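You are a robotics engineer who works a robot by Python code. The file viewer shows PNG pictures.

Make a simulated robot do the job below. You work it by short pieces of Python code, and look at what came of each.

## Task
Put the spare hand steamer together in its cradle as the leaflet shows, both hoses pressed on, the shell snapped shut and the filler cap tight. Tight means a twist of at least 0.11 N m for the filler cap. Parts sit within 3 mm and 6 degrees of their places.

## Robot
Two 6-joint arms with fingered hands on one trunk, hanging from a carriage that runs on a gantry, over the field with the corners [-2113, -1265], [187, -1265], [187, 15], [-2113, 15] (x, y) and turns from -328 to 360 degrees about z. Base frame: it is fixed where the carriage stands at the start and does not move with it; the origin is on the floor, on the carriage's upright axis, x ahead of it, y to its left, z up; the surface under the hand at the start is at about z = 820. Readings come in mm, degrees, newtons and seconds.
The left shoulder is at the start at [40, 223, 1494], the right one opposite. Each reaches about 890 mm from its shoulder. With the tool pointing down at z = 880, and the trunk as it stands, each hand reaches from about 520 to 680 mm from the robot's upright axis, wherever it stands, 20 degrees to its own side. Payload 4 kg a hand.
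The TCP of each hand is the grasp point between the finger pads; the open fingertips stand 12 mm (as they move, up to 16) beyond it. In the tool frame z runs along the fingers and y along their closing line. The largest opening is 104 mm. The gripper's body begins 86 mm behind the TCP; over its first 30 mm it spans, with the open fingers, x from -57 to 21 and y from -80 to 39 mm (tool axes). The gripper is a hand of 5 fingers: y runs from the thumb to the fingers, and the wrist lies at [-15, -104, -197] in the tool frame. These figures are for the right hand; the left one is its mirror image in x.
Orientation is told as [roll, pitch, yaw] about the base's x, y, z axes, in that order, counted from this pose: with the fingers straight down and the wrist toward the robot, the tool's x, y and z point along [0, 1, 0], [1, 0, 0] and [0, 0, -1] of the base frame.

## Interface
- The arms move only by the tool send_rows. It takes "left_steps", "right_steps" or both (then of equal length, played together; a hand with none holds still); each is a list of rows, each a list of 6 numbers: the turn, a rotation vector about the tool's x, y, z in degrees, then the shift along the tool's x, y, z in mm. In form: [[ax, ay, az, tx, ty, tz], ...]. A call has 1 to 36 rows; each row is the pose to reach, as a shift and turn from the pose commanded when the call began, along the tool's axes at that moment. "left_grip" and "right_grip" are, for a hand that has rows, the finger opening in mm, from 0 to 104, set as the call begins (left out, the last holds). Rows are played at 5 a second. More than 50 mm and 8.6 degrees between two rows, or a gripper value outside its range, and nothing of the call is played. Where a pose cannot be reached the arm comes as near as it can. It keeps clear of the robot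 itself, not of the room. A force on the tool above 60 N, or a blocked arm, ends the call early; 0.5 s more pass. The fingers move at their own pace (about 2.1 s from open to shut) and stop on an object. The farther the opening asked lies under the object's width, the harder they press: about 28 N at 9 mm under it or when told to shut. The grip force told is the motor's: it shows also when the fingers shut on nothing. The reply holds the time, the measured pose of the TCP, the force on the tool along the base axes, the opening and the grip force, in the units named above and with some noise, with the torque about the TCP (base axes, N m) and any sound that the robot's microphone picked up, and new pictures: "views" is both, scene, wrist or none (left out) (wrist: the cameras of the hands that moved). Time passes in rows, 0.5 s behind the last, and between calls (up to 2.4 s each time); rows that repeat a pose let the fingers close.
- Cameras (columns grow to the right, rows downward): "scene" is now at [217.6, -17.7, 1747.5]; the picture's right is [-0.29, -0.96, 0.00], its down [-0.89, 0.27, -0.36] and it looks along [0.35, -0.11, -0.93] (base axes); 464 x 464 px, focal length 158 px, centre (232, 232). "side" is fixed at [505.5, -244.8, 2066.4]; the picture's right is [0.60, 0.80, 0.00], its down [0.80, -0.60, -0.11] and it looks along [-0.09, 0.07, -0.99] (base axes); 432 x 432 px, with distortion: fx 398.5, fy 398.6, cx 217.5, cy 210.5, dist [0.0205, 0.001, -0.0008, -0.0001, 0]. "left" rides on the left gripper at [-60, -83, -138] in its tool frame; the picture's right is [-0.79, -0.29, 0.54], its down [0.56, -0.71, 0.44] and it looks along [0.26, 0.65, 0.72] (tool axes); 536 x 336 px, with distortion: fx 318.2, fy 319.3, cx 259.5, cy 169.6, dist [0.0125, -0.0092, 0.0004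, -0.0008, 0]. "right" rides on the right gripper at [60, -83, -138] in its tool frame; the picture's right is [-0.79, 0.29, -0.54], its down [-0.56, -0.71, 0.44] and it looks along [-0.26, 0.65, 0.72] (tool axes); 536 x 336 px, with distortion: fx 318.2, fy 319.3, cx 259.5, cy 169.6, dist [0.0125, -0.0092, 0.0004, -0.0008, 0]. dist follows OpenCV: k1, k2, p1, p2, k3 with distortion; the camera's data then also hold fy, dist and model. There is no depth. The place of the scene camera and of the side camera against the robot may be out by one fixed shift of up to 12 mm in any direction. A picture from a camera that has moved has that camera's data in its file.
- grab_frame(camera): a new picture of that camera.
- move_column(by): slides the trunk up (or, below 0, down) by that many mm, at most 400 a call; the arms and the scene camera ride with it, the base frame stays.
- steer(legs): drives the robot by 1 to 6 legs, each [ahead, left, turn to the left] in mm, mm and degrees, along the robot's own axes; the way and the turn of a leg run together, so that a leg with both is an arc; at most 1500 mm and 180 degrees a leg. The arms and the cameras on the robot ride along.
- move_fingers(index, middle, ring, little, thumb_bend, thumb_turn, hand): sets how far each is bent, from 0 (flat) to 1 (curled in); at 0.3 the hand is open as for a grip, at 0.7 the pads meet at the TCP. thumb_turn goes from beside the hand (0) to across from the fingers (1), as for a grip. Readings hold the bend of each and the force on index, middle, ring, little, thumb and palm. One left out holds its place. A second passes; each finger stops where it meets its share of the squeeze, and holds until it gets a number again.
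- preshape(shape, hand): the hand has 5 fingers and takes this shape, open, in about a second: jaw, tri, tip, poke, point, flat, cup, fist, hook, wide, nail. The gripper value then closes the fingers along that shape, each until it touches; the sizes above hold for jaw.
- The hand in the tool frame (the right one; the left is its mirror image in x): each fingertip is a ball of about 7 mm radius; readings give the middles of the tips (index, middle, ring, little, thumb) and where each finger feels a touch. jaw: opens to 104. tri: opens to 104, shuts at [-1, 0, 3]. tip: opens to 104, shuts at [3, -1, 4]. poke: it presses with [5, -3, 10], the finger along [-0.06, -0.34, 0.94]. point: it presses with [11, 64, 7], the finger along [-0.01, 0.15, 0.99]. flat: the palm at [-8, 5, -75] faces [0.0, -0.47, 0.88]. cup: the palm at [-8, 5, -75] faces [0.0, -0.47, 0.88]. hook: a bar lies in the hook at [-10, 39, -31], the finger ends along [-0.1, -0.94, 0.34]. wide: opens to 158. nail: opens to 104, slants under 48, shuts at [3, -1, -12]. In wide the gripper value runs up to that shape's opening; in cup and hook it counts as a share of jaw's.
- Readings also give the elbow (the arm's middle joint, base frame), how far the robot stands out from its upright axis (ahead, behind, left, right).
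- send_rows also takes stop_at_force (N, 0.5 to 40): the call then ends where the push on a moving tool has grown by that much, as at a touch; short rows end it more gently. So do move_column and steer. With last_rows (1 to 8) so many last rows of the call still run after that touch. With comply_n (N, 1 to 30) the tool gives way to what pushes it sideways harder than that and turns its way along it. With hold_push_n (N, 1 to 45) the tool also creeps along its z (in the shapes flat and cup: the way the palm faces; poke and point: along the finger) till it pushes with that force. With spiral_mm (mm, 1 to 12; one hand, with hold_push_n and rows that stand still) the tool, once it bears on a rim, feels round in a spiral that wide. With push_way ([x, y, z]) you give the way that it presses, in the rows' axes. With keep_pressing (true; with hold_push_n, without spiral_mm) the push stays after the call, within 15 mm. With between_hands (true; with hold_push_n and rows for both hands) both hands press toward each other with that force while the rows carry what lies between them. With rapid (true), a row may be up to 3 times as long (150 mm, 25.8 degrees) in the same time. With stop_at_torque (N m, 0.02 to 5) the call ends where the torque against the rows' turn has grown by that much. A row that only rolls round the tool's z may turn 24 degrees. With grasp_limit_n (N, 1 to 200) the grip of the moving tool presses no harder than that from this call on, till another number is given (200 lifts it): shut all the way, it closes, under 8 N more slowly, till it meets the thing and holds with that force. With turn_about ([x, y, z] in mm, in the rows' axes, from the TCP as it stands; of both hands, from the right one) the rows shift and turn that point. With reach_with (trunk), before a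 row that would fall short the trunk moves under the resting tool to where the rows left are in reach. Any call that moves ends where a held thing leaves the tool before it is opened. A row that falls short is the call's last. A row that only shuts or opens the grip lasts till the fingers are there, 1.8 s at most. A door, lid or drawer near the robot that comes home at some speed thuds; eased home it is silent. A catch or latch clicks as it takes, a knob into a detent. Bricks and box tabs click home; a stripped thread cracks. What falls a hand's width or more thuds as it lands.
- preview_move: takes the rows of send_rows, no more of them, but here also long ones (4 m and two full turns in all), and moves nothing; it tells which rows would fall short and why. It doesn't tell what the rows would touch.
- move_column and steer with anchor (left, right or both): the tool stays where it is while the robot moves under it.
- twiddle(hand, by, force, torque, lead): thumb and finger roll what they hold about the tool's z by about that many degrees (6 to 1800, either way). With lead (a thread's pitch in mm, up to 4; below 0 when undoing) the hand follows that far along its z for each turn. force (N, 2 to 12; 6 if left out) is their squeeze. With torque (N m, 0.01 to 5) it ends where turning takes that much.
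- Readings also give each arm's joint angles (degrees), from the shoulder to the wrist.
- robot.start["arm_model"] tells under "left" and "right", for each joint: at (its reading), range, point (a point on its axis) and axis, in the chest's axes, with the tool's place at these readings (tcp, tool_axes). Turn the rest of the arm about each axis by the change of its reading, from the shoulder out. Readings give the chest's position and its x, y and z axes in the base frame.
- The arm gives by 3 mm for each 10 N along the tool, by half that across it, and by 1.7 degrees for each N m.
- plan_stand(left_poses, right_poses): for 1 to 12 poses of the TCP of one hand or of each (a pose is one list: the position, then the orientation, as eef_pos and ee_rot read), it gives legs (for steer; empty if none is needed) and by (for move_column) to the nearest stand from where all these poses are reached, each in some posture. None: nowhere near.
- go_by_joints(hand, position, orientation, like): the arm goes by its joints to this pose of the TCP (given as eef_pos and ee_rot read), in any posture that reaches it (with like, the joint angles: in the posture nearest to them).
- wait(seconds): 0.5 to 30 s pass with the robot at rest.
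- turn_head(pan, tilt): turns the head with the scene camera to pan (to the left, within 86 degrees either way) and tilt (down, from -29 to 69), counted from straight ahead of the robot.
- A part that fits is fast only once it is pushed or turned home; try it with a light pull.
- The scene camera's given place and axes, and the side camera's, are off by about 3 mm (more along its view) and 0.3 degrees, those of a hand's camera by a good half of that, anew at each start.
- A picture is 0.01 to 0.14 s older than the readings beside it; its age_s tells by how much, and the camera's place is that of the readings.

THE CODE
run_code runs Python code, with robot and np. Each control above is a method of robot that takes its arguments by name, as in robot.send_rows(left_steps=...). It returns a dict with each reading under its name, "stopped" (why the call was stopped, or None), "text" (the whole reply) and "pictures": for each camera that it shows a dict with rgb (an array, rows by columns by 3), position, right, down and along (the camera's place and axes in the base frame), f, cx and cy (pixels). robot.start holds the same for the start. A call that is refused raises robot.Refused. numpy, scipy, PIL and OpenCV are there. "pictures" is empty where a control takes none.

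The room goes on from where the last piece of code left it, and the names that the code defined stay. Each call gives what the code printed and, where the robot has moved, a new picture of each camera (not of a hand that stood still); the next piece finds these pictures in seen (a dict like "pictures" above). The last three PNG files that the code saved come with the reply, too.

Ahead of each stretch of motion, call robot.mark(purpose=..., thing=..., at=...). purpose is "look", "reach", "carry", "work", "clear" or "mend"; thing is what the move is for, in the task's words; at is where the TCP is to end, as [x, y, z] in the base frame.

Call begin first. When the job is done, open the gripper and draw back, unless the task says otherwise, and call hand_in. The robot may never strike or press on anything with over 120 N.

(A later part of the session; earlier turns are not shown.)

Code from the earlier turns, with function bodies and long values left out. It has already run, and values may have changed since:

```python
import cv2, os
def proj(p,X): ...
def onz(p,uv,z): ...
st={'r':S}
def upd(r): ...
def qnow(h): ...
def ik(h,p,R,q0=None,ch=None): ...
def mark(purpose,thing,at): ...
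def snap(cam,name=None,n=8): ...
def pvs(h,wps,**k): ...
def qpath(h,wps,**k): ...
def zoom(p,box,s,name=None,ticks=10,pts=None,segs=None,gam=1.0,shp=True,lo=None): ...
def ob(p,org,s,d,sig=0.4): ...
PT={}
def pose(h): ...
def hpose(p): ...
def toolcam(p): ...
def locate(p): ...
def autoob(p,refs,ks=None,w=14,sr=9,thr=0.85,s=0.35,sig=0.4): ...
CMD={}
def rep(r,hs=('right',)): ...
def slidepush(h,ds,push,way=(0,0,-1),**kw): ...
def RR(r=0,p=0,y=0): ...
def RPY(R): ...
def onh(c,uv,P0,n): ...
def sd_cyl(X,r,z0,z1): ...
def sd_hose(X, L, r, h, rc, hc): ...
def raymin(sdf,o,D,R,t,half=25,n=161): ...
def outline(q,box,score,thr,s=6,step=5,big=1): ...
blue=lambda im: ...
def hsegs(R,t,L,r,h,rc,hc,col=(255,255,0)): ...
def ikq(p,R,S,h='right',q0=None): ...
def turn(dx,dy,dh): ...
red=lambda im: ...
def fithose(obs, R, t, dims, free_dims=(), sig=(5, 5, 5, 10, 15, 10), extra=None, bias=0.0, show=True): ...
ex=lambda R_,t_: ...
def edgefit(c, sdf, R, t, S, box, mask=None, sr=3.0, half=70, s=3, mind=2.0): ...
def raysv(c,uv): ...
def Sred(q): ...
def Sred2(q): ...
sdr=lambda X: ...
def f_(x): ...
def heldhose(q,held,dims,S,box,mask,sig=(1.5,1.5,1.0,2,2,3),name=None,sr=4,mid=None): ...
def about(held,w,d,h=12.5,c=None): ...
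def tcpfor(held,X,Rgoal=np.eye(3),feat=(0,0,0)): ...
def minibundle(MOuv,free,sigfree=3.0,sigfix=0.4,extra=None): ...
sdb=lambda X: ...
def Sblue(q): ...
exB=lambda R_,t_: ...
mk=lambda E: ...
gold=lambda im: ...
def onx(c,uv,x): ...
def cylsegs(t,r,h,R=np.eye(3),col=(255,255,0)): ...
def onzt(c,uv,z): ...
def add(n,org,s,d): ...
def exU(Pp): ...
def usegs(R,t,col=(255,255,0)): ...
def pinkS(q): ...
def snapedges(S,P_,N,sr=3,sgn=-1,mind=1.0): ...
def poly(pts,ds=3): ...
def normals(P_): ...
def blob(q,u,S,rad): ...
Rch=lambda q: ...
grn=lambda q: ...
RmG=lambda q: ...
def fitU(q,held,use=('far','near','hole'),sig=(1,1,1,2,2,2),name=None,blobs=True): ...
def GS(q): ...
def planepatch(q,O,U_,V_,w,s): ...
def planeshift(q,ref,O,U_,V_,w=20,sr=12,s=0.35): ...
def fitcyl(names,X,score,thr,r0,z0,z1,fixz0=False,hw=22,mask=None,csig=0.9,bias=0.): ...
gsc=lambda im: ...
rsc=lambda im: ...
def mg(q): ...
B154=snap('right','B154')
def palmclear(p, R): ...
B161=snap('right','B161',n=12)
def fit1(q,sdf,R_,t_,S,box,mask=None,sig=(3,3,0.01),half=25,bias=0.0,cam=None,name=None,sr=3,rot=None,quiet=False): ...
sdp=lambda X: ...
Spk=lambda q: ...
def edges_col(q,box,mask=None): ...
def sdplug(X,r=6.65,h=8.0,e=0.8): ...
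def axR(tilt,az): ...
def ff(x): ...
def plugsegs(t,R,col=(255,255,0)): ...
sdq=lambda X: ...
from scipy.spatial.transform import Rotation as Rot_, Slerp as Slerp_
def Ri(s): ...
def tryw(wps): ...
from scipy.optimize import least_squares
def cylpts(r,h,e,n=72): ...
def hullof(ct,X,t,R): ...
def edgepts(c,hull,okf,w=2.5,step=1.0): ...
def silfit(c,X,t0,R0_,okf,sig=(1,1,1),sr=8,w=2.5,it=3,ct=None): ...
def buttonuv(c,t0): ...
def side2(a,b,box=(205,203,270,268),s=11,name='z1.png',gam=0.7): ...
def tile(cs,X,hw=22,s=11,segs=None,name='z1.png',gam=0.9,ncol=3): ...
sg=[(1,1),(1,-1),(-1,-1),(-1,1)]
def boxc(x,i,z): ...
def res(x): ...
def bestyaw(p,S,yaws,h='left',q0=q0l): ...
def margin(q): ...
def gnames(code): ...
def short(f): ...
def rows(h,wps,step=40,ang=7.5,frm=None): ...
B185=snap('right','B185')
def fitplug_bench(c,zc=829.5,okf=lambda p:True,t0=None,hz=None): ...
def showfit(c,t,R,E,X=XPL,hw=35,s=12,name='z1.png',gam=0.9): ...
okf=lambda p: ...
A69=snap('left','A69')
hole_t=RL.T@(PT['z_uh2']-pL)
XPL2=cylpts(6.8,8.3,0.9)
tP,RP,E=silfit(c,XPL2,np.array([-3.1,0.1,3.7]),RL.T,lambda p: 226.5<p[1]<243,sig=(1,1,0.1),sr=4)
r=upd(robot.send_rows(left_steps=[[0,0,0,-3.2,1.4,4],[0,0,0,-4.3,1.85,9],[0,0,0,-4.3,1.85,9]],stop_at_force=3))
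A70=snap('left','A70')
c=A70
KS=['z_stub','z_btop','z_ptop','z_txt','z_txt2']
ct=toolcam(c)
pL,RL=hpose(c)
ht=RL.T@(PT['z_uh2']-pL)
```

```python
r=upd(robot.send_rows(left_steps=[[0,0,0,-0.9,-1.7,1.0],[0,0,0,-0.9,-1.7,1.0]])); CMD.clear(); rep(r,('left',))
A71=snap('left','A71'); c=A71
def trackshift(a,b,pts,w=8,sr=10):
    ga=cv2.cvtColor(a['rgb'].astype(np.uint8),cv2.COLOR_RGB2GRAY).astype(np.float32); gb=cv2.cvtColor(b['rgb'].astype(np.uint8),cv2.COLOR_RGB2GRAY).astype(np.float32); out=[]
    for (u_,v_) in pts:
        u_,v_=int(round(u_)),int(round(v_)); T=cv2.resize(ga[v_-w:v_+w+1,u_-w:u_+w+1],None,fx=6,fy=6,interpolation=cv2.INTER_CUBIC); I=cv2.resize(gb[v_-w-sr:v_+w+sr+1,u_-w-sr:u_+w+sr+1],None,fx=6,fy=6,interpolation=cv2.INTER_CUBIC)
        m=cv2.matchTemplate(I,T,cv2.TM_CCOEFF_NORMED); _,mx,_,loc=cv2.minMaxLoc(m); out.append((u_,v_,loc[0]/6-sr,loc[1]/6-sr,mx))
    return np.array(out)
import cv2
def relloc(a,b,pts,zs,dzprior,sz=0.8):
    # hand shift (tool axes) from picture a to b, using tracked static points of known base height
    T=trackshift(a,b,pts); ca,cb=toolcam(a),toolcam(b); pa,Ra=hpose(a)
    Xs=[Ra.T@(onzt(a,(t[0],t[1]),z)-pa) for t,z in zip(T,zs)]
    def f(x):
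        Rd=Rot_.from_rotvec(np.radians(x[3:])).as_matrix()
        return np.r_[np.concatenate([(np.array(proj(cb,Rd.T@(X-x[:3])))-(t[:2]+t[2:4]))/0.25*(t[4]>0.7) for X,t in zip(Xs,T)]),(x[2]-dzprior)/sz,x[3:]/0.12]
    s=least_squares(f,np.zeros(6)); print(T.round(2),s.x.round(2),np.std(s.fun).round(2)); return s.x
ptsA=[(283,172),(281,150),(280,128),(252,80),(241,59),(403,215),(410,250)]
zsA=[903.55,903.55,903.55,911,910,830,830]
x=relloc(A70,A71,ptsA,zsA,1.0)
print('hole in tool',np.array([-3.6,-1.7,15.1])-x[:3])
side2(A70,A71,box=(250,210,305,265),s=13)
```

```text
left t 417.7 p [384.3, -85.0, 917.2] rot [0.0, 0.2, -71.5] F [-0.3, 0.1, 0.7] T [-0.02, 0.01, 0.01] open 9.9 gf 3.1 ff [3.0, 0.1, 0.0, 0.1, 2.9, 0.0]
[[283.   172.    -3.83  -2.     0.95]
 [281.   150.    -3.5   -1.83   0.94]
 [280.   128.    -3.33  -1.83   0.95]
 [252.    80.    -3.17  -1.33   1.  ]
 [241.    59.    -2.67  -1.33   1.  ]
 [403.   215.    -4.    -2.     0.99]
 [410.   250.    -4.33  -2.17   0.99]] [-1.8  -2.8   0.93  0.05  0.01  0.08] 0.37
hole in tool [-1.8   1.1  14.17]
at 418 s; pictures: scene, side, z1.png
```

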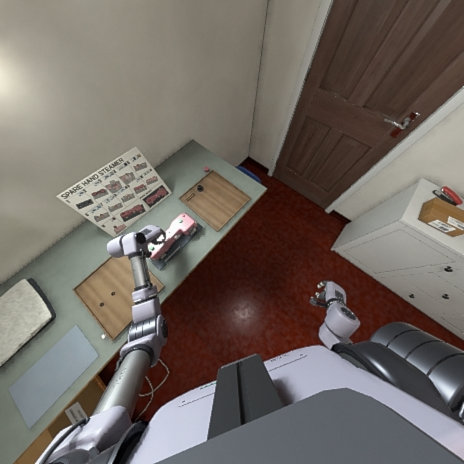

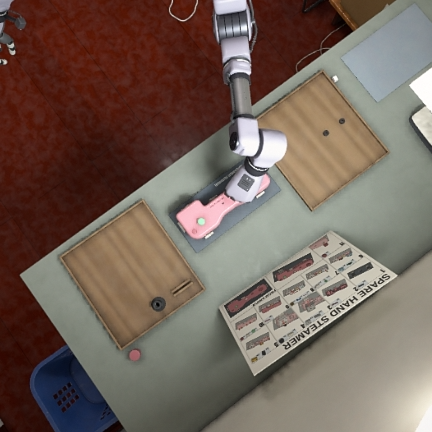

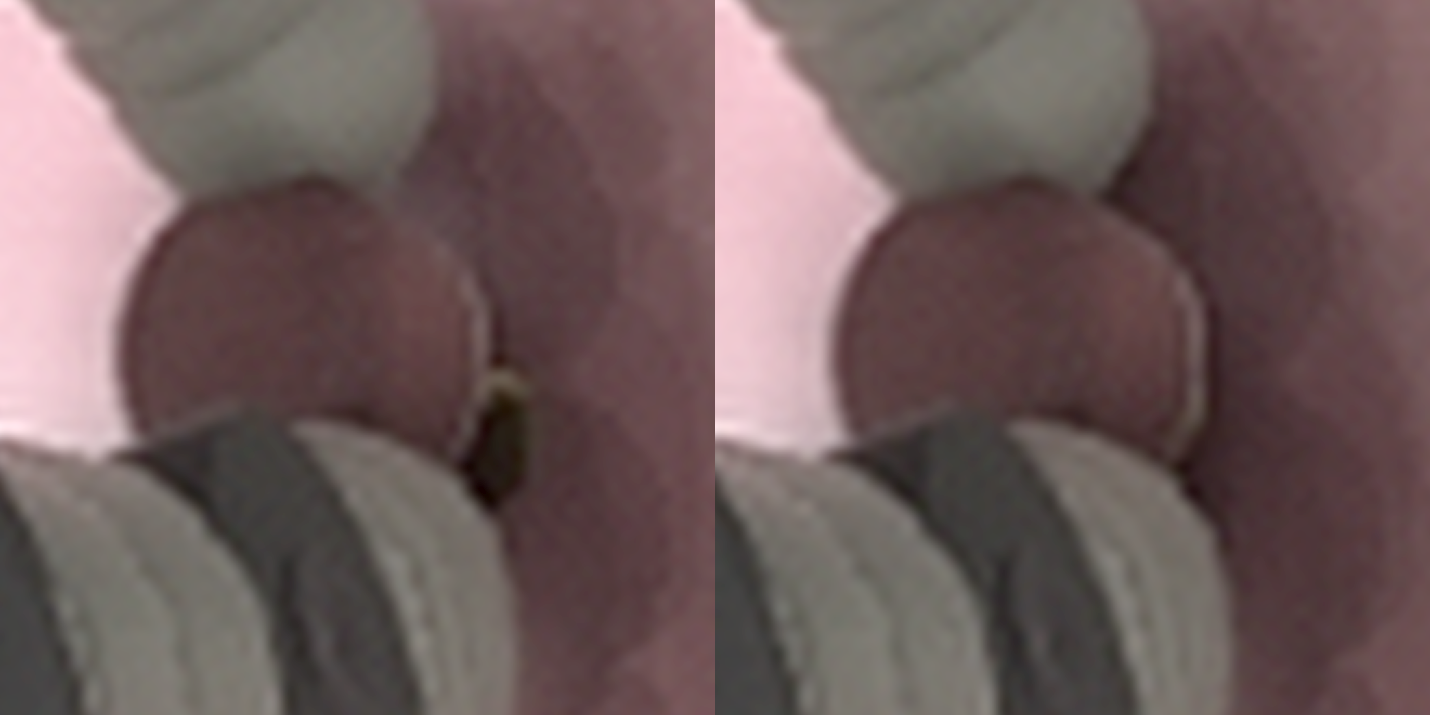

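```python
def dq(h,dt):
    p_,R_=pose(h); S_=st['r']['robot x, y, heading']; dz=1494.4-st['r']['chest position'][2]
    q0_=np.array(qnow(h))
    a=ik(h,p_,R_,q0=q0_); b=ik(h,p_+R_@np.array(dt,float),R_,q0=q0_)
    a=a[0] if isinstance(a,tuple) else a; b=b[0] if isinstance(b,tuple) else b
    return (np.array(b)-np.array(a))
for dt in [(-1.1,0.45,5),(-4.3,1.85,9),(-0.9,-1.7,1.0),(0,0,4),(0.3,0.3,4),(0.9,1.1,4)]:
    print(dt,dq('left',dt).round(2))
```

```text
(-1.1, 0.45, 5) [-0.05 -0.2  -0.79 -0.07  0.75 -0.4 ]
(-4.3, 1.85, 9) [-0.23 -0.68 -1.2  -0.46  1.31 -0.62]
(-0.9, -1.7, 1.0) [-0.34  0.07  0.3   0.08  0.05 -0.  ]
(0, 0, 4) [ 0.01 -0.04 -0.73  0.08  0.62 -0.36]
(0.3, 0.3, 4) [ 0.09 -0.04 -0.84  0.08  0.65 -0.39]
(0.9, 1.1, 4) [ 0.28 -0.07 -1.1   0.07  0.71 -0.44]
at 418 s; pictures: none, as the robot has not moved
```

```python
r=upd(robot.send_rows(left_steps=[[0,0,0,-0.1,-0.05,1.2],[0,0,0,-0.1,-0.05,1.2]])); CMD.clear(); rep(r,('left',))
A72=snap('left','A72'); c=A72
x=relloc(A70,A72,ptsA,zsA,2.2)
print('hole in tool',np.array([-3.6,-1.7,15.1])-x[:3])
```

```text
left t 418.3 p [382.6, -86.3, 917.0] rot [0.0, 0.2, -71.5] F [0.2, -0.3, 0.2] T [-0.01, -0.03, 0.01] open 9.8 gf 2.2 ff [2.5, 0.0, 0.0, 0.0, 2.7, 0.0]
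[[283.   172.    -5.5   -1.17   0.94]
 [281.   150.    -5.    -1.17   0.97]
 [280.   128.    -5.    -1.17   0.99]
 [252.    80.    -4.5   -1.     1.  ]
 [241.    59.    -4.    -1.     1.  ]
 [403.   215.    -5.    -1.17   0.99]
 [410.   250.    -5.33  -1.17   0.99]] [-2.72 -2.23  1.87  0.04  0.04  0.09] 0.34
hole in tool [-0.88  0.53 13.23]
at 418 s; pictures: scene, side
```

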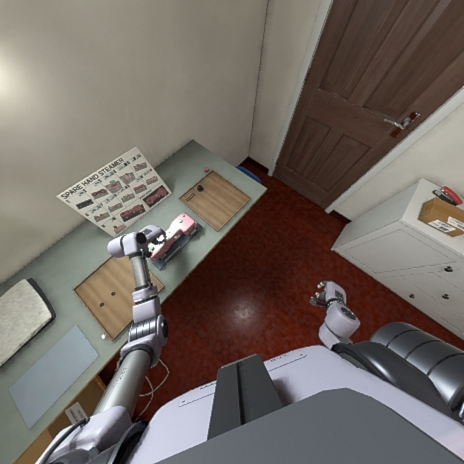

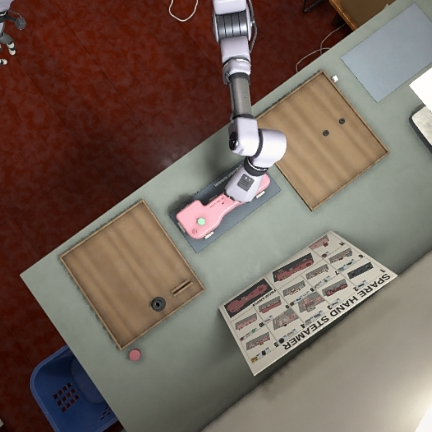

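```python
r=upd(robot.send_rows(left_steps=[[0,0,0,1.6,0.4,0.4],[0,0,0,1.6,0.4,0.4]])); CMD.clear(); rep(r,('left',))
A73=snap('left','A73'); c=A73
x=relloc(A70,A73,ptsA,zsA,2.4)
print('hole in tool',np.array([-3.6,-1.7,15.1])-x[:3])
```

```text
left t 418.8 p [382.7, -85.1, 915.2] rot [0.0, 0.2, -71.5] F [0.0, -0.4, -0.1] T [0.03, 0.01, 0.0] open 9.8 gf 3.3 ff [2.6, 0.0, 0.1, 0.1, 2.7, 0.0]
[[283.   172.    -5.67  -3.17   0.94]
 [281.   150.    -5.17  -3.     0.96]
 [280.   128.    -5.    -3.     0.97]
 [252.    80.    -4.67  -2.83   1.  ]
 [241.    59.    -4.17  -2.67   0.99]
 [403.   215.    -4.67  -2.67   0.99]
 [410.   250.    -5.    -2.67   1.  ]] [-1.98 -2.66  2.94  0.03  0.04  0.07] 0.33
hole in tool [-1.62  0.96 12.16]
at 419 s; pictures: scene, side
```

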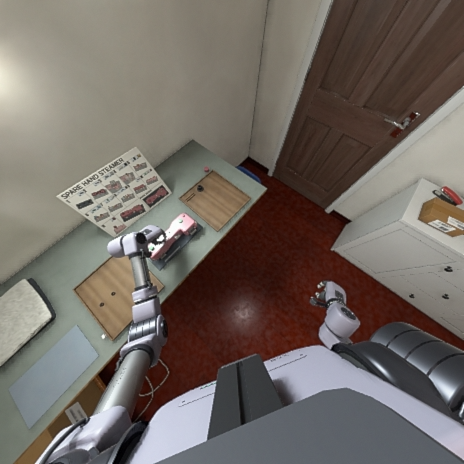

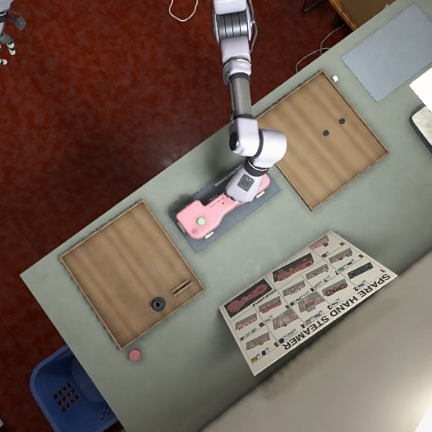

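```python
r=upd(robot.send_rows(left_steps=[[0,0,0,1.2,1.0,0.0],[0,0,0,1.2,1.0,1.0],[0,0,0,1.2,1.0,2.0],[0,0,0,1.2,1.0,3.0],[0,0,0,1.2,1.0,3.0]],stop_at_force=2)); CMD.clear(); rep(r,('left',)); print(r.get('left_touch'))
A74=snap('left','A74'); c=A74
x=relloc(A70,A74,ptsA,zsA,5.4)
print('hole in tool',np.array([-3.6,-1.7,15.1])-x[:3])
side2(A73,A74,box=(250,210,305,265),s=13)
```

```text
STOPPED: stopped in row 5 (left hand): the force on the tool changed by as much as was asked; the commanded pose now li
left t 420.4 p [384.8, -86.4, 913.8] rot [0.0, 0.2, -71.5] F [-0.8, 1.3, -0.3] T [0.01, 0.02, 0.02] open 10.8 gf 4.3 ff [3.6, 0.0, 0.0, 0.0, 3.8, 0.1]
[[-5.2, 6.3, 4.2], None, None, None, [-0.5, -6.0, 2.1]]
[[283.   172.    -3.33  -3.5    0.95]
 [281.   150.    -3.5   -3.67   0.96]
 [280.   128.    -3.33  -3.83   0.97]
 [252.    80.    -3.17  -3.83   1.  ]
 [241.    59.    -2.83  -3.83   1.  ]
 [403.   215.    -1.67  -2.67   0.99]
 [410.   250.    -1.67  -2.17   0.99]] [-0.37 -1.09  4.08 -0.02  0.03  0.08] 0.53
hole in tool [-3.23 -0.61 11.02]
at 420 s; pictures: scene, side, z1.png
```

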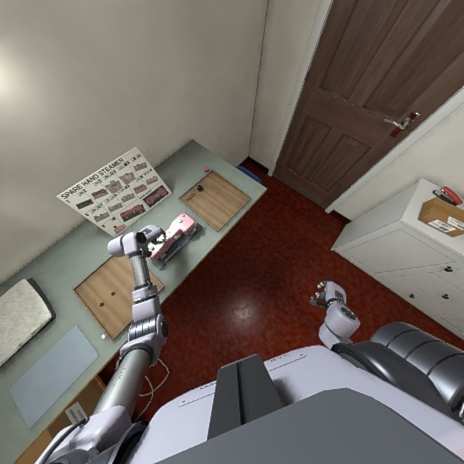

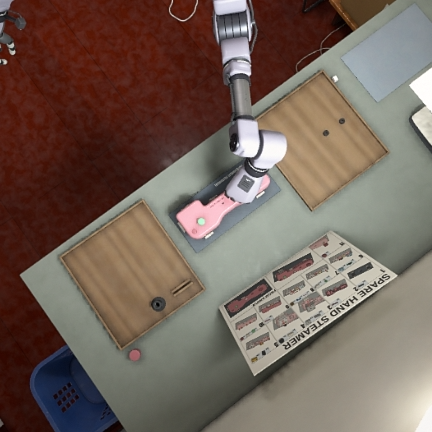

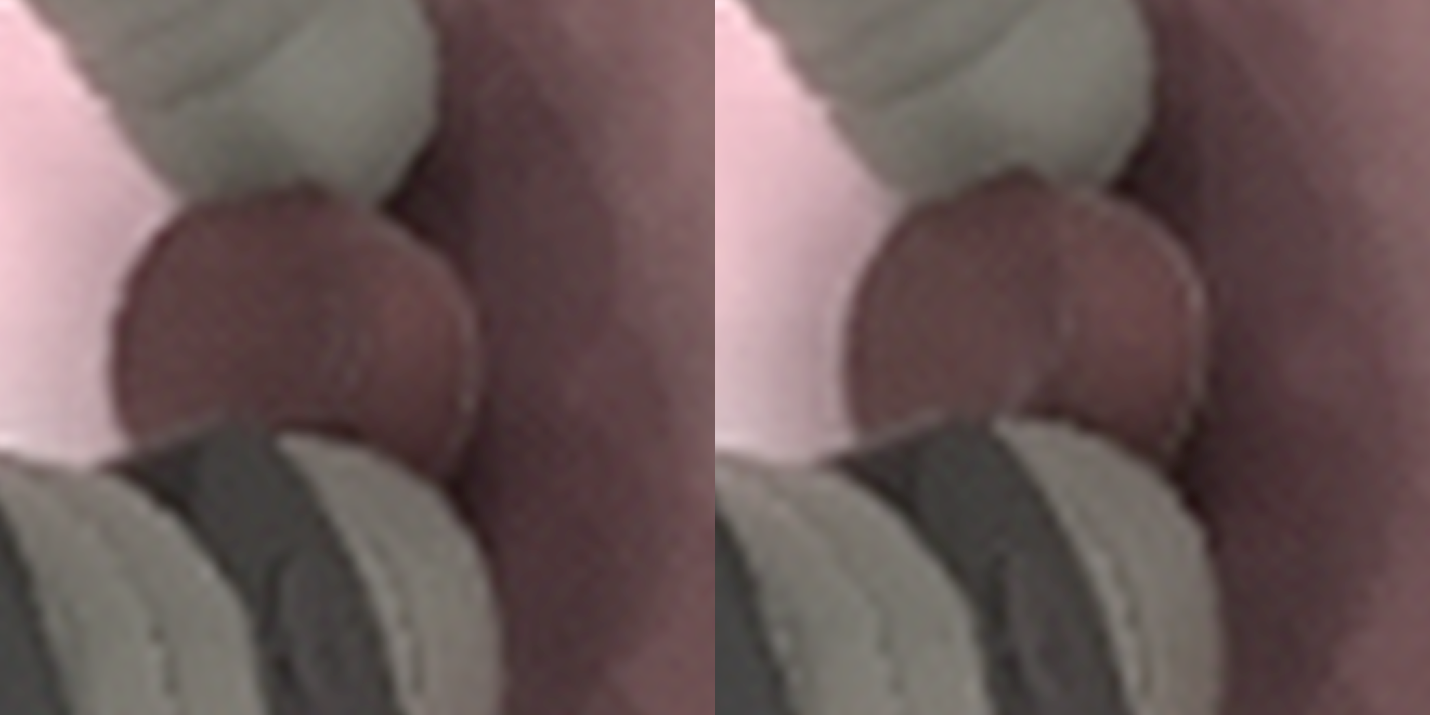

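```python
mark('work','plug',[383,-85.5,913])
r=upd(robot.send_rows(left_steps=[[0,0,0,-1.0,-0.7,0.2],[0,0,0,-1.9,-1.3,0.5],[0,0,0,-1.9,-1.3,0.5]])); CMD.clear(); rep(r,('left',)); print(r.get('left_touch'))
A75=snap('left','A75'); c=A75
x=relloc(A70,A75,ptsA,zsA,5.0)
print('hole in tool',np.array([-3.6,-1.7,15.1])-x[:3])
side2(A74,A75,box=(250,210,305,265),s=13,gam=0.55)
```

```text
left t 421.1 p [382.8, -86.8, 913.7] rot [0.0, 0.2, -71.5] F [0.7, -0.4, 1.4] T [0.03, -0.03, 0.02] open 9.7 gf 3.4 ff [3.4, 0.0, 0.0, 0.0, 3.1, 0.0]
[[-5.0, 6.7, 5.6], None, None, None, [-1.1, -7.9, 4.6]]
[[283.   172.    -5.83  -3.33   0.98]
 [281.   150.    -5.83  -3.33   0.95]
 [280.   128.    -5.67  -3.5    0.92]
 [252.    80.    -5.    -3.67   1.  ]
 [241.    59.    -4.5   -3.5    0.99]
 [403.   215.    -4.    -2.5    0.99]
 [410.   250.    -4.33  -2.33   0.99]] [-1.77 -1.78  4.44 -0.01  0.07  0.06] 0.43
hole in tool [-1.83  0.08 10.66]
at 421 s; pictures: scene, side, z1.png
```

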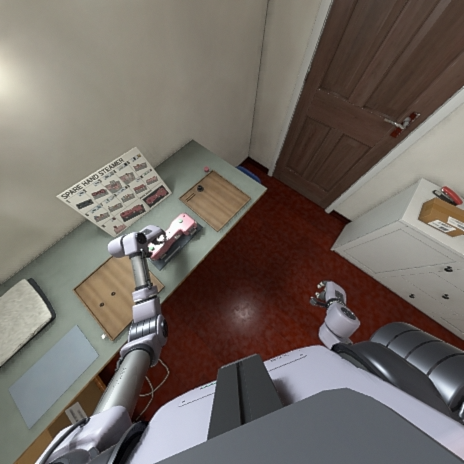

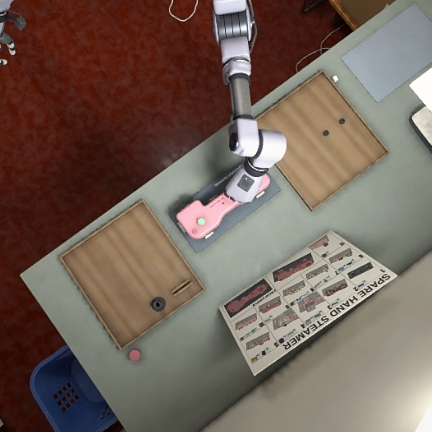

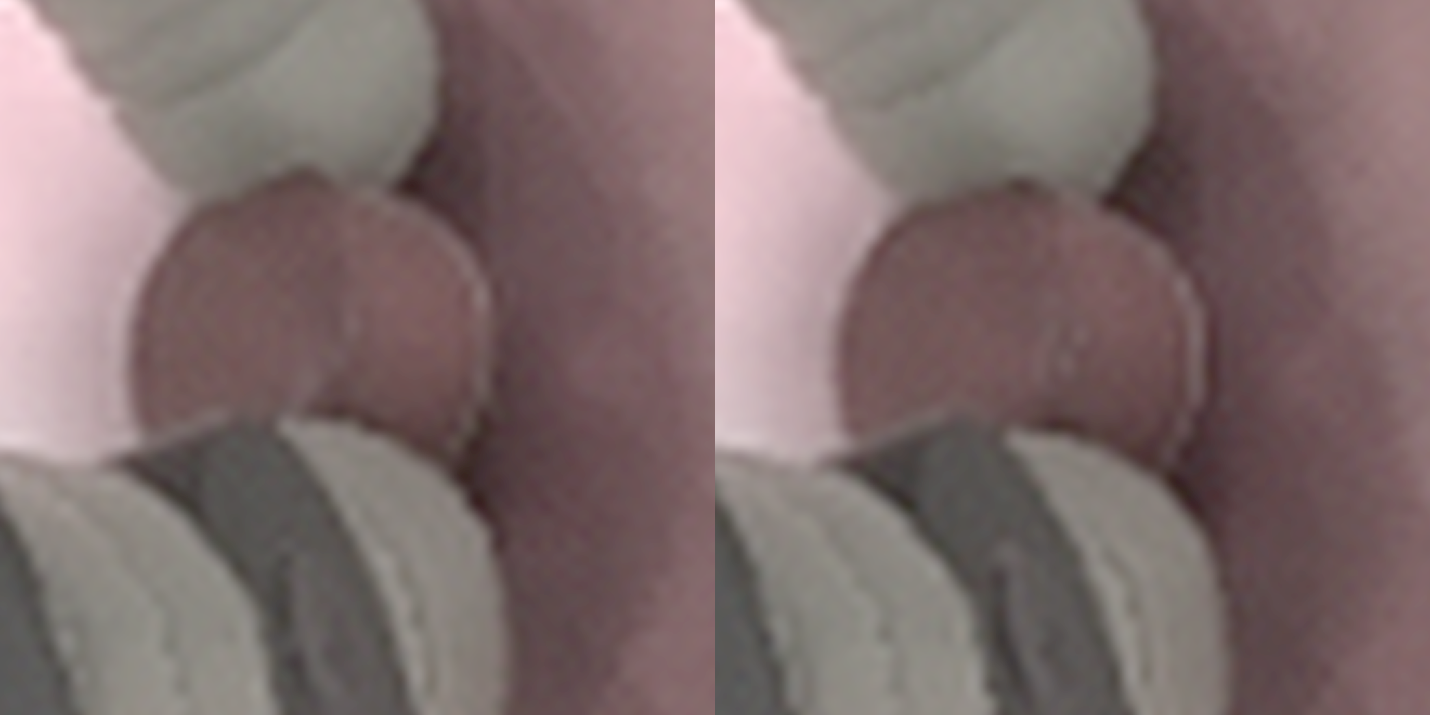

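```python
r=upd(robot.send_rows(left_steps=[[0,0,0,-1.0,0,0],[0,0,0,-1.1,0,0.7],[0,0,0,-1.1,0,1.6],[0,0,0,-1.1,0,2.2],[0,0,0,-1.1,0,2.2]])); CMD.clear(); rep(r,('left',)); print(r.get('left_touch'))
A76=snap('left','A76'); c=A76
x=relloc(A70,A76,ptsA,zsA,5.5)
print('hole in tool',np.array([-3.6,-1.7,15.1])-x[:3])
side2(A75,A76,box=(250,210,305,265),s=13,gam=0.55)
```

```text
left t 422.6 p [383.4, -86.5, 914.8] rot [0.0, 0.2, -71.5] F [-0.1, 0.1, 3.3] T [0.0, 0.02, -0.03] open 10.1 gf 6.8 ff [7.6, 0.0, 0.1, 0.0, 7.4, 0.0]
[[-6.3, 7.8, 6.6], None, None, None, [-0.8, -7.6, 5.1]]
[[283.   172.    -7.67  -2.33   0.93]
 [281.   150.    -7.67  -2.5    0.96]
 [280.   128.    -7.33  -2.83   0.95]
 [252.    80.    -6.67  -2.67   1.  ]
 [241.    59.    -6.    -2.83   0.99]
 [403.   215.    -6.    -1.83   0.99]
 [410.   250.    -6.33  -1.5    0.99]] [-3.04 -1.84  4.69  0.02  0.04  0.08] 0.5
hole in tool [-0.56  0.14 10.41]
at 423 s; pictures: scene, side, z1.png
```

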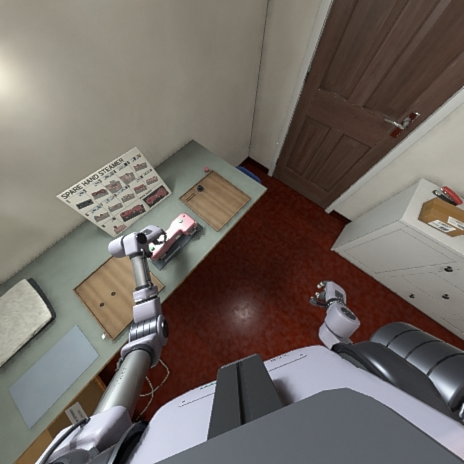

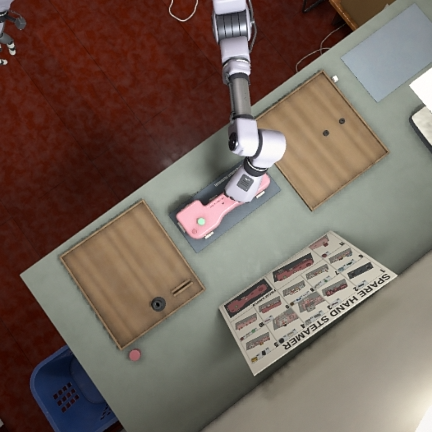

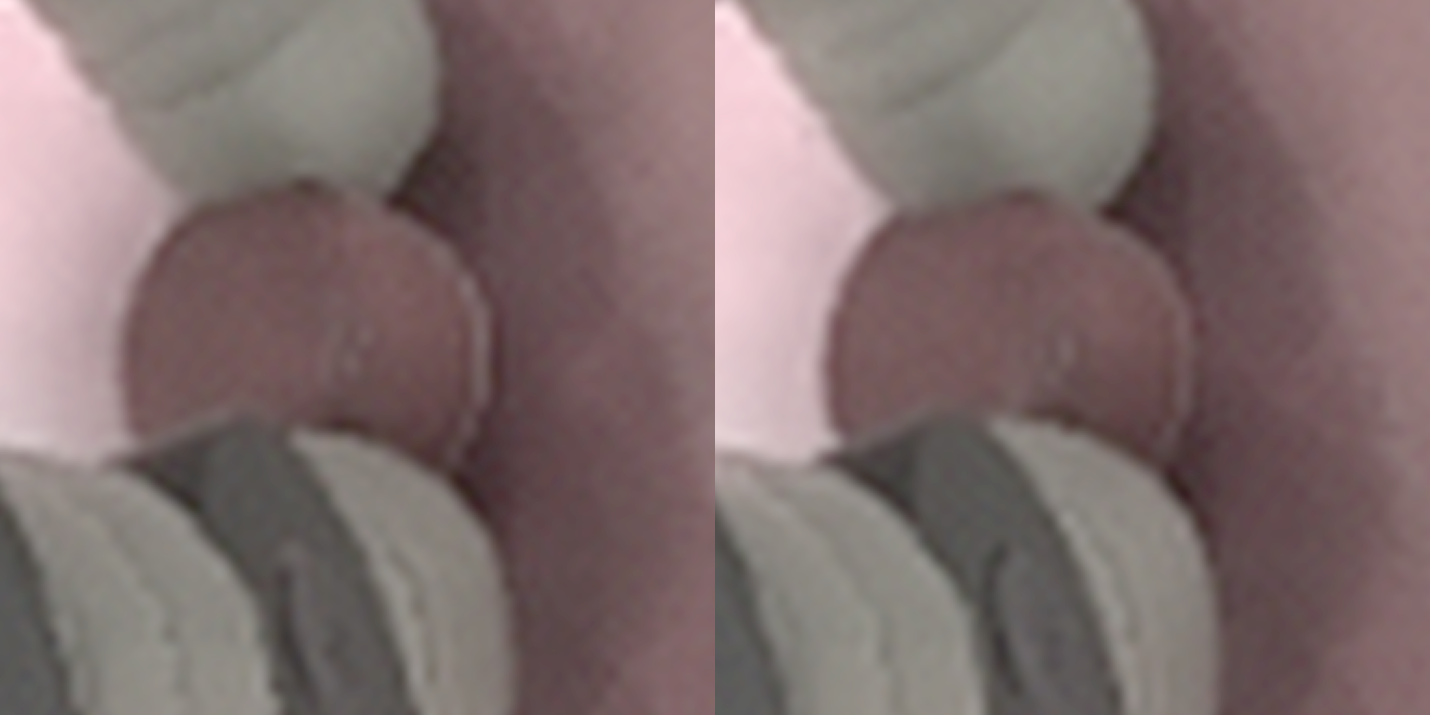

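```python
r=upd(robot.send_rows(left_steps=[[0,0,0,0,0,-0.8],[0,0,0,0,0,-1.4],[0,0,0,0,0,-2.5],[0,0,0,0,0,-5]],left_grip=23)); CMD.clear(); rep(r,('left',)); print(r.get('left_touch'),r['left_fingertips'])
A77=snap('left','A77'); c=A77
x=relloc(A70,A77,ptsA,zsA,1.5,sz=2)
ht=np.array([-3.6,-1.7,15.1])-x[:3]; print('hole in tool',ht)
ct=toolcam(c); zoom(ct,(245,205,310,270),14,'z1.png',segs=plugsegs(ht-[0,0,4],pose('left')[1].T),gam=0.6)
zoom(ct,(245,205,310,270),14,'z2.png',gam=0.6)
```

```text
left t 424.7 p [383.4, -86.5, 917.3] rot [0.0, 0.2, -71.5] F [0.0, 0.1, 0.8] T [0.02, 0.03, 0.0] open 20.7 gf 0.0 ff [0.0, 0.0, 0.1, 0.1, 0.0, 0.0]
None [[-7.5, 17.9, 5.6], [10.4, -4.2, -46.9], [26.2, -7.1, -54.7], [42.5, -10.0, -61.4], [0.1, -20.0, 3.5]]
[[283.   172.    -5.17  -0.33   0.92]
 [281.   150.    -5.    -0.17   0.99]
 [280.   128.    -5.    -0.17   0.98]
 [252.    80.    -4.33   0.17   1.  ]
 [241.    59.    -3.83   0.     1.  ]
 [403.   215.    -5.17  -0.33   0.99]
 [410.   250.    -5.5   -0.33   0.99]] [-3.1  -2.11  1.18  0.01  0.02  0.11] 0.4
hole in tool [-0.5   0.41 13.92]
at 425 s; pictures: scene, left, side, z1.png, z2.png
```

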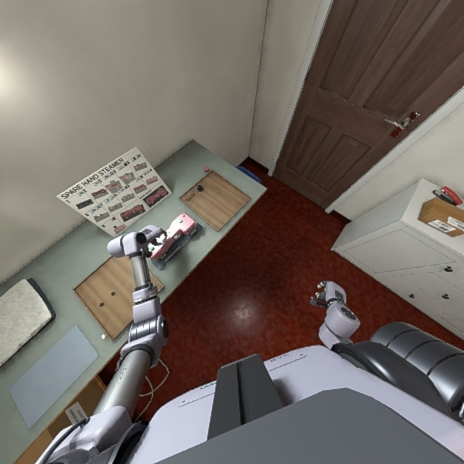

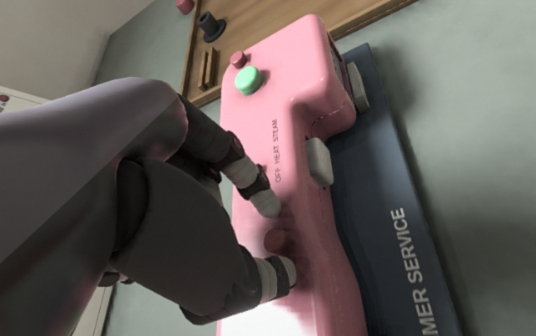

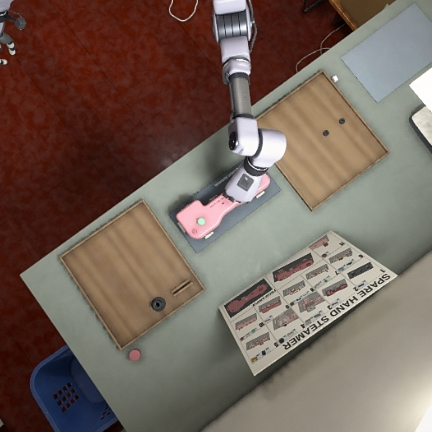

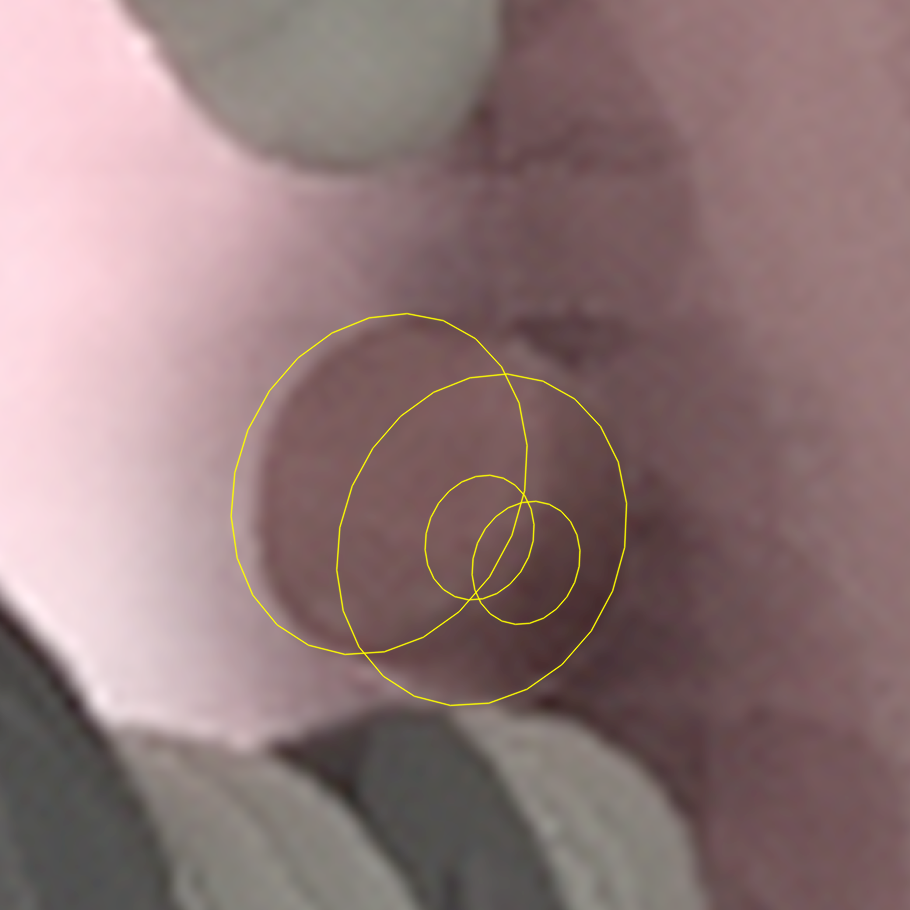

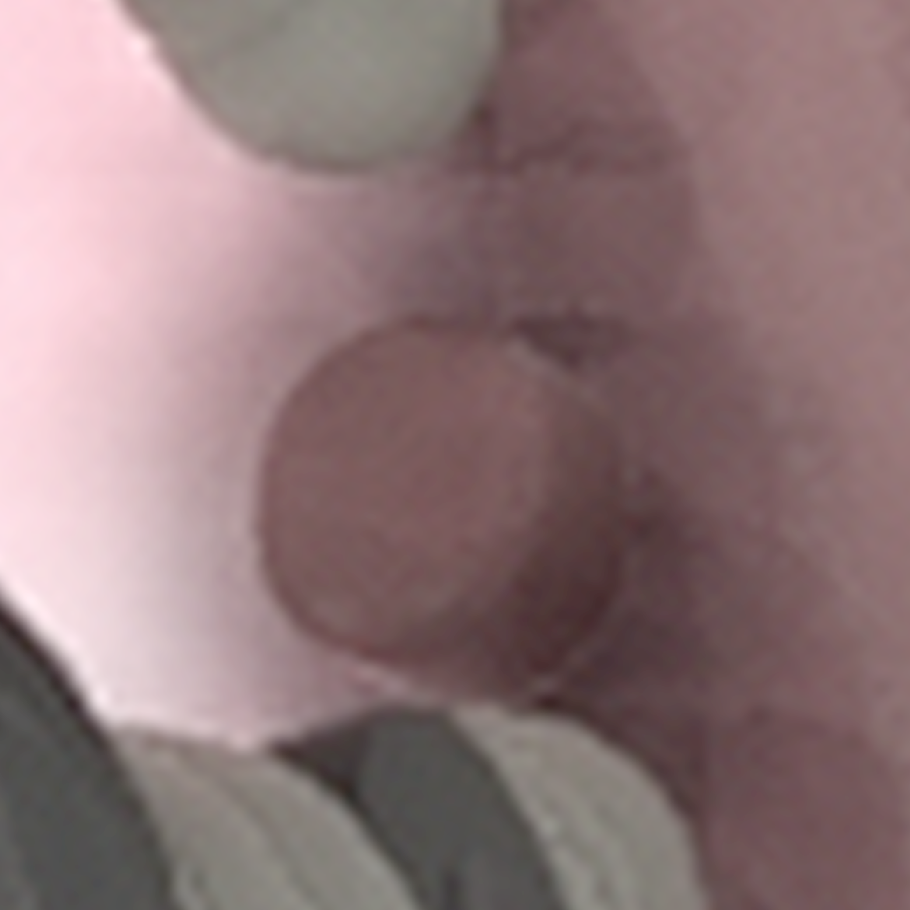

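```python
mark('work','plug',[383.4,-68,921])
r=upd(robot.send_rows(left_steps=[[0,0,0,0.5,-1,-7],[0,0,0,3,-9,-10],[0,0,0,5.7,-17,-9],[0,0,0,5.7,-17,-9]])); CMD.clear(); rep(r,('left',))
A78=snap('left','A78'); c=A78
ct=toolcam(c); print(r['left_fingertips'][0])
tt=np.array([-1.1,0.2,13.9-4])-[5.7,-17,-9]
zoom(ct,(235,180,320,260),11,'z1.png',segs=plugsegs(tt,pose('left')[1].T),gam=0.7)
```

```text
left t 425.7 p [382.6, -68.6, 926.1] rot [0.0, 0.2, -71.5] F [0.0, -0.4, 0.1] T [-0.02, -0.02, 0.02] open 21.2 gf 0.0 ff [0.1, 0.0, 0.0, 0.0, 0.0, 0.0]
[-7.5, 17.9, 5.6]
at 426 s; pictures: scene, left, side, z1.png
```

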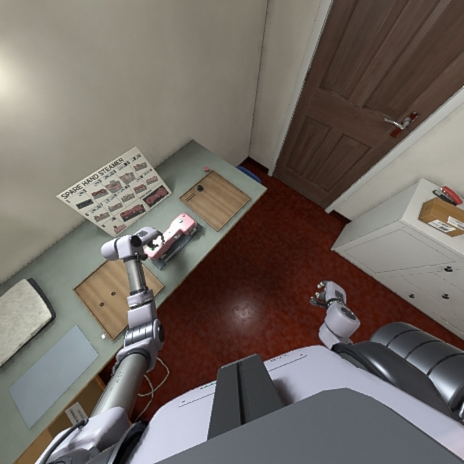

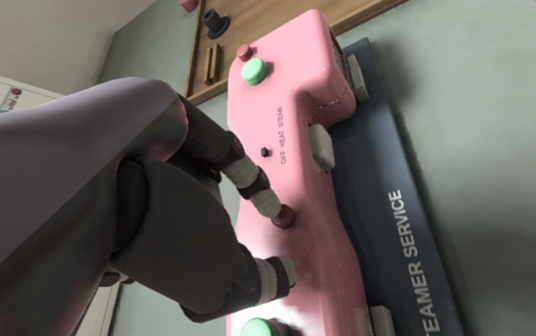

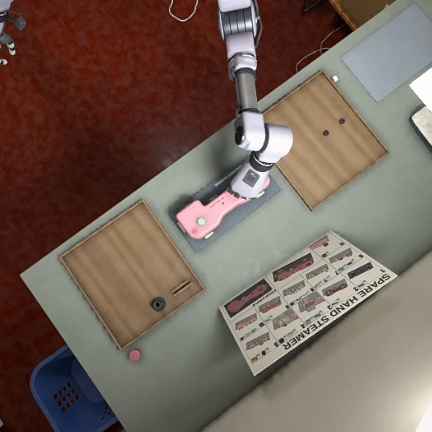

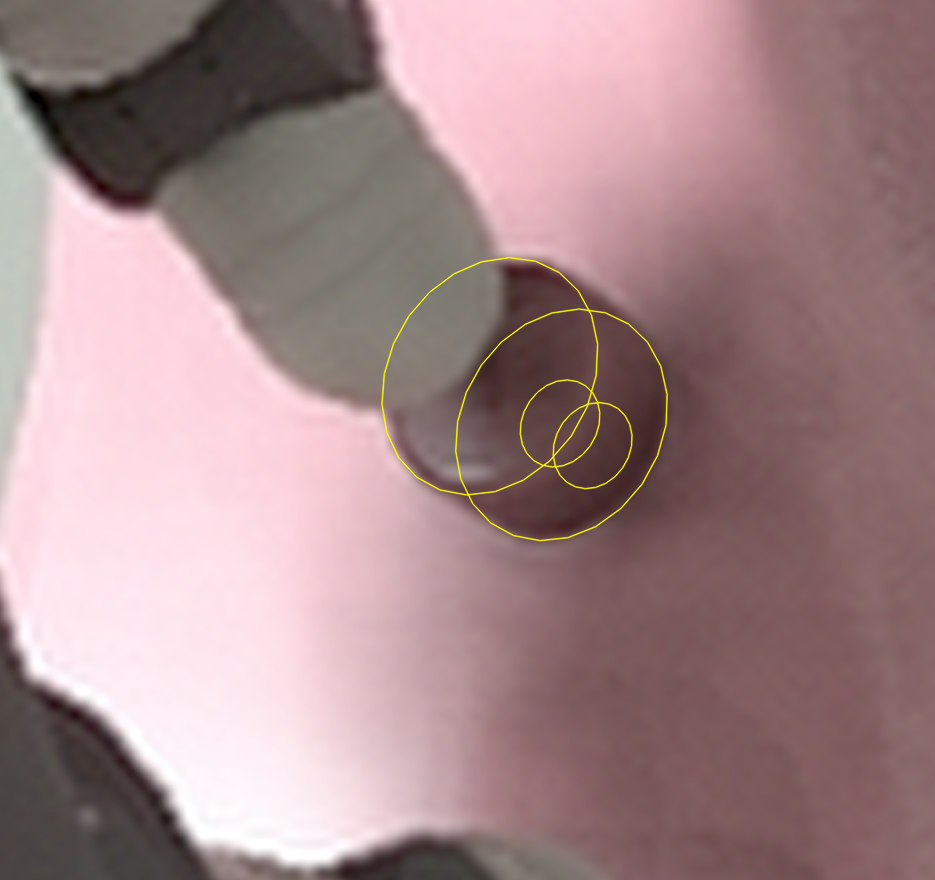

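```python
r=slidepush('left',[(0,0,0)]*5,9)
print(r.get('left_touch'),r['left_finger forces'])
```

```text
left t 427.0 p [384.4, -70.4, 922.2] rot [-0.2, -0.3, -71.6] F [-2.7, -1.1, 9.5] T [-0.17, 0.08, -0.05] open 21.7 gf 0.0 ff [9.3, 0.1, 0.0, 0.1, 0.0, 0.1]
  | heard: snap
["left joints allow a turn about the tool's z of: [70.0, -90.0]", 'heard: snap']
[[-10.0, 16.5, 12.1], None, None, None, None] [9.3, 0.1, 0.0, 0.1, 0.0, 0.1]
at 427 s; pictures: scene, left, side
```

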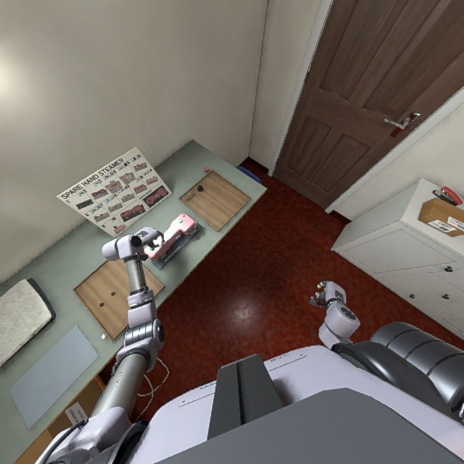

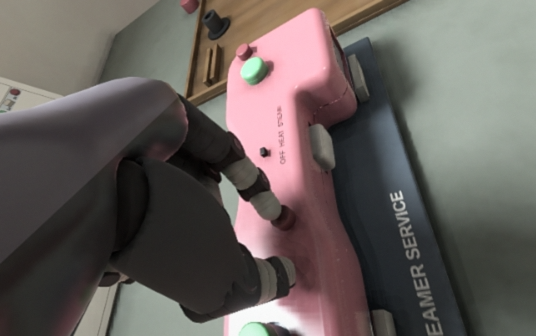

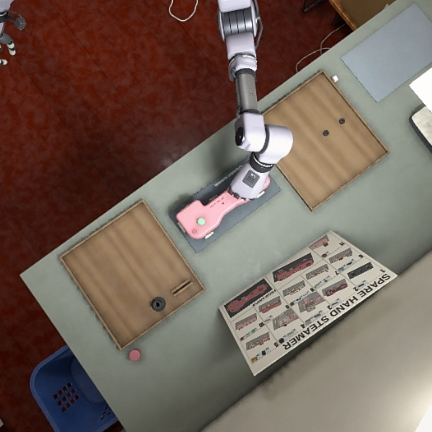

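```python
A79=snap('left','A79')
def boxsegs(cx,cy,yaw,L,W,z0,z1,col=(255,255,0)):
    a=np.radians(yaw); ex=np.array([np.cos(a),np.sin(a),0]); ey=np.array([-np.sin(a),np.cos(a),0])
    C=lambda i,z: np.array([cx,cy,z])+sg[i%4][0]*L/2*ex+sg[i%4][1]*W/2*ey
    return [C(i,z) for z in (z0,z1) for i in range(4)]
print(type(plugsegs(np.zeros(3),np.eye(3))),plugsegs(np.zeros(3),np.eye(3))[0] if len(plugsegs(np.zeros(3),np.eye(3)))>10 else [ (type(s_),len(s_)) for s_ in plugsegs(np.zeros(3),np.eye(3))])
tile([A69,A78,A79,B161,B154,B185],np.array([393.8,-138.5,905.5]),hw=13,s=18)
```

```text
<class 'list'> [(<class 'tuple'>, 2), (<class 'tuple'>, 2), (<class 'tuple'>, 2), (<class 'tuple'>, 2)]
at 427 s; pictures: z1.png
```

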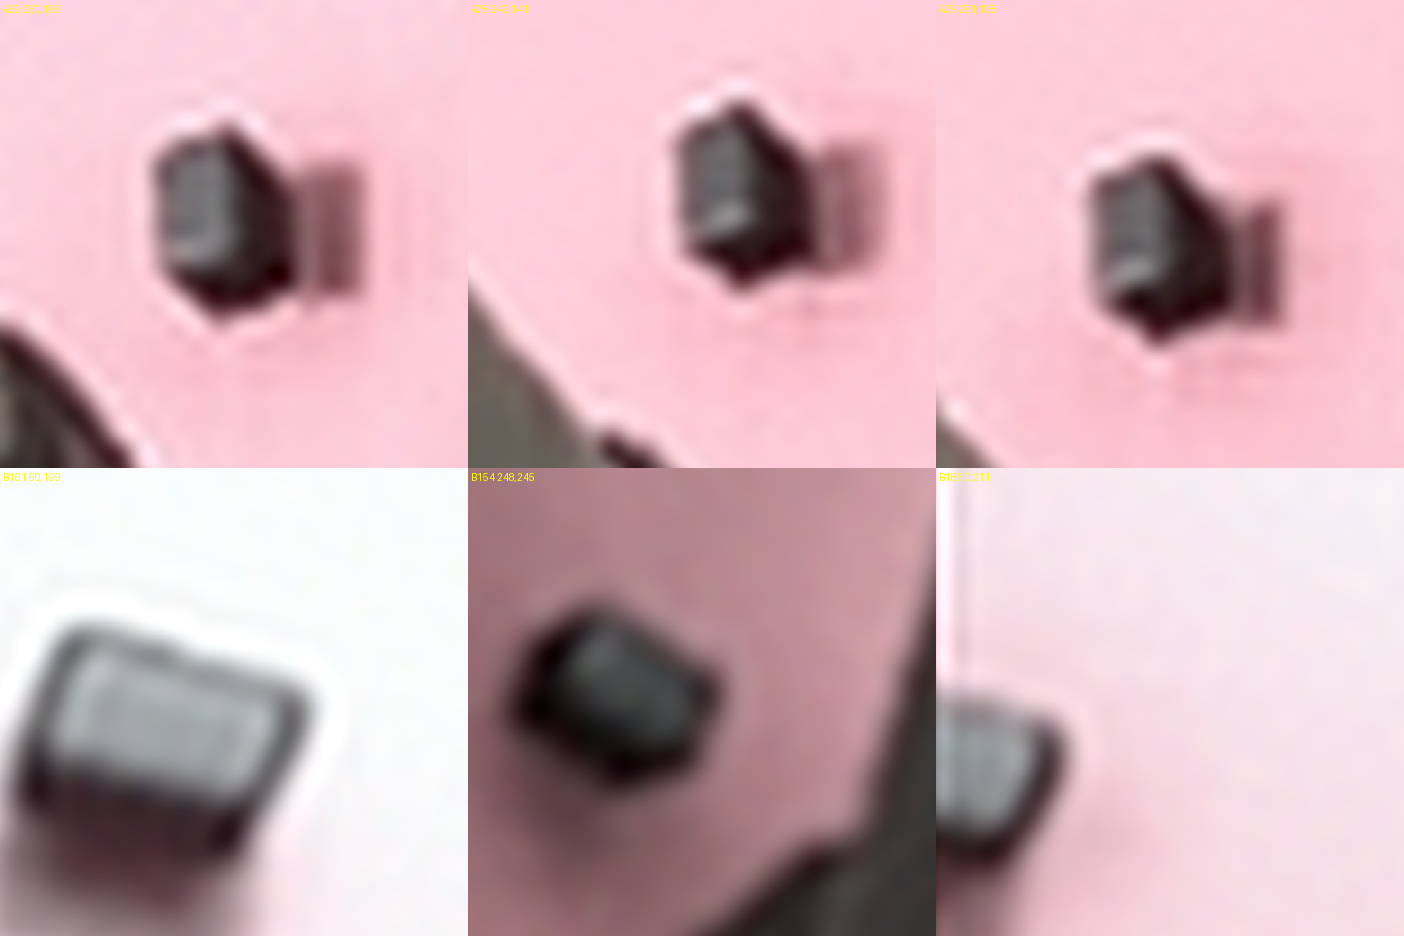

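```python
pp,Rr=pose('left'); Rs_=RR(0,0,3.5)
wps=[(pp+[0,0,14],Rr,8),(np.array([378,-55,950.]),RR(0,0,-68)),(np.array([350,60,945.]),RR(0,0,-48)),(np.array([305,260,895.]),RR(0,0,-14)),(np.array([279,392,868.]),Rs_),(np.array([277.6,402.1,856.]),Rs_,9)]
print(pvs('left',wps)); qpath('left',wps)
```

```text
every row is in reach
   [384. -70. 929.] [ 16.   8.  86.  32. -73. -41.] 0.0
   [384. -70. 936.] [ 16.   8.  87.  32. -74. -40.] 0.0
   [378. -55. 950.] [ 13.   9.  93.  30. -76. -35.] 0.0
   [369. -17. 948.] [  7.  13.  99.  30. -73. -27.] 0.0
   [359.  22. 947.] [  1.  18. 104.  30. -69. -18.] 0.0
   [350.  60. 945.] [ -6.  23. 109.  29. -64.  -9.] 0.0
   [342.  93. 937.] [-12.  27. 110.  27. -59.  -1.] 0.0
   [335. 127. 928.] [-17.  31. 111.  25. -54.   8.] 0.0
   [328. 160. 920.] [-23.  35. 111.  21. -48.  17.] 0.0
   [320. 193. 912.] [-28.  38. 110.  17. -43.  28.] 0.0
   [312. 227. 903.] [-33.  41. 108.  12. -39.  40.] 0.0
   [305. 260. 895.] [-38.  44. 105.   6. -35.  52.] 0.0
   [298. 293. 888.] [-42.  47. 102.  -0. -31.  64.] 0.0
   [292. 326. 882.] [-46.  50.  99.  -7. -27.  77.] 0.0
   [286. 359. 875.] [-49.  52.  94. -13. -24.  90.] 0.0
   [279. 392. 868.] [-52.  53.  90. -20. -21. 102.] 0.0
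   [278. 397. 862.] [-51.  52.  88. -20. -20. 101.] 0.0
   [278. 402. 856.] [-50.  51.  86. -21. -19. 100.] 0.0
at 427 s; pictures: scene, side
```

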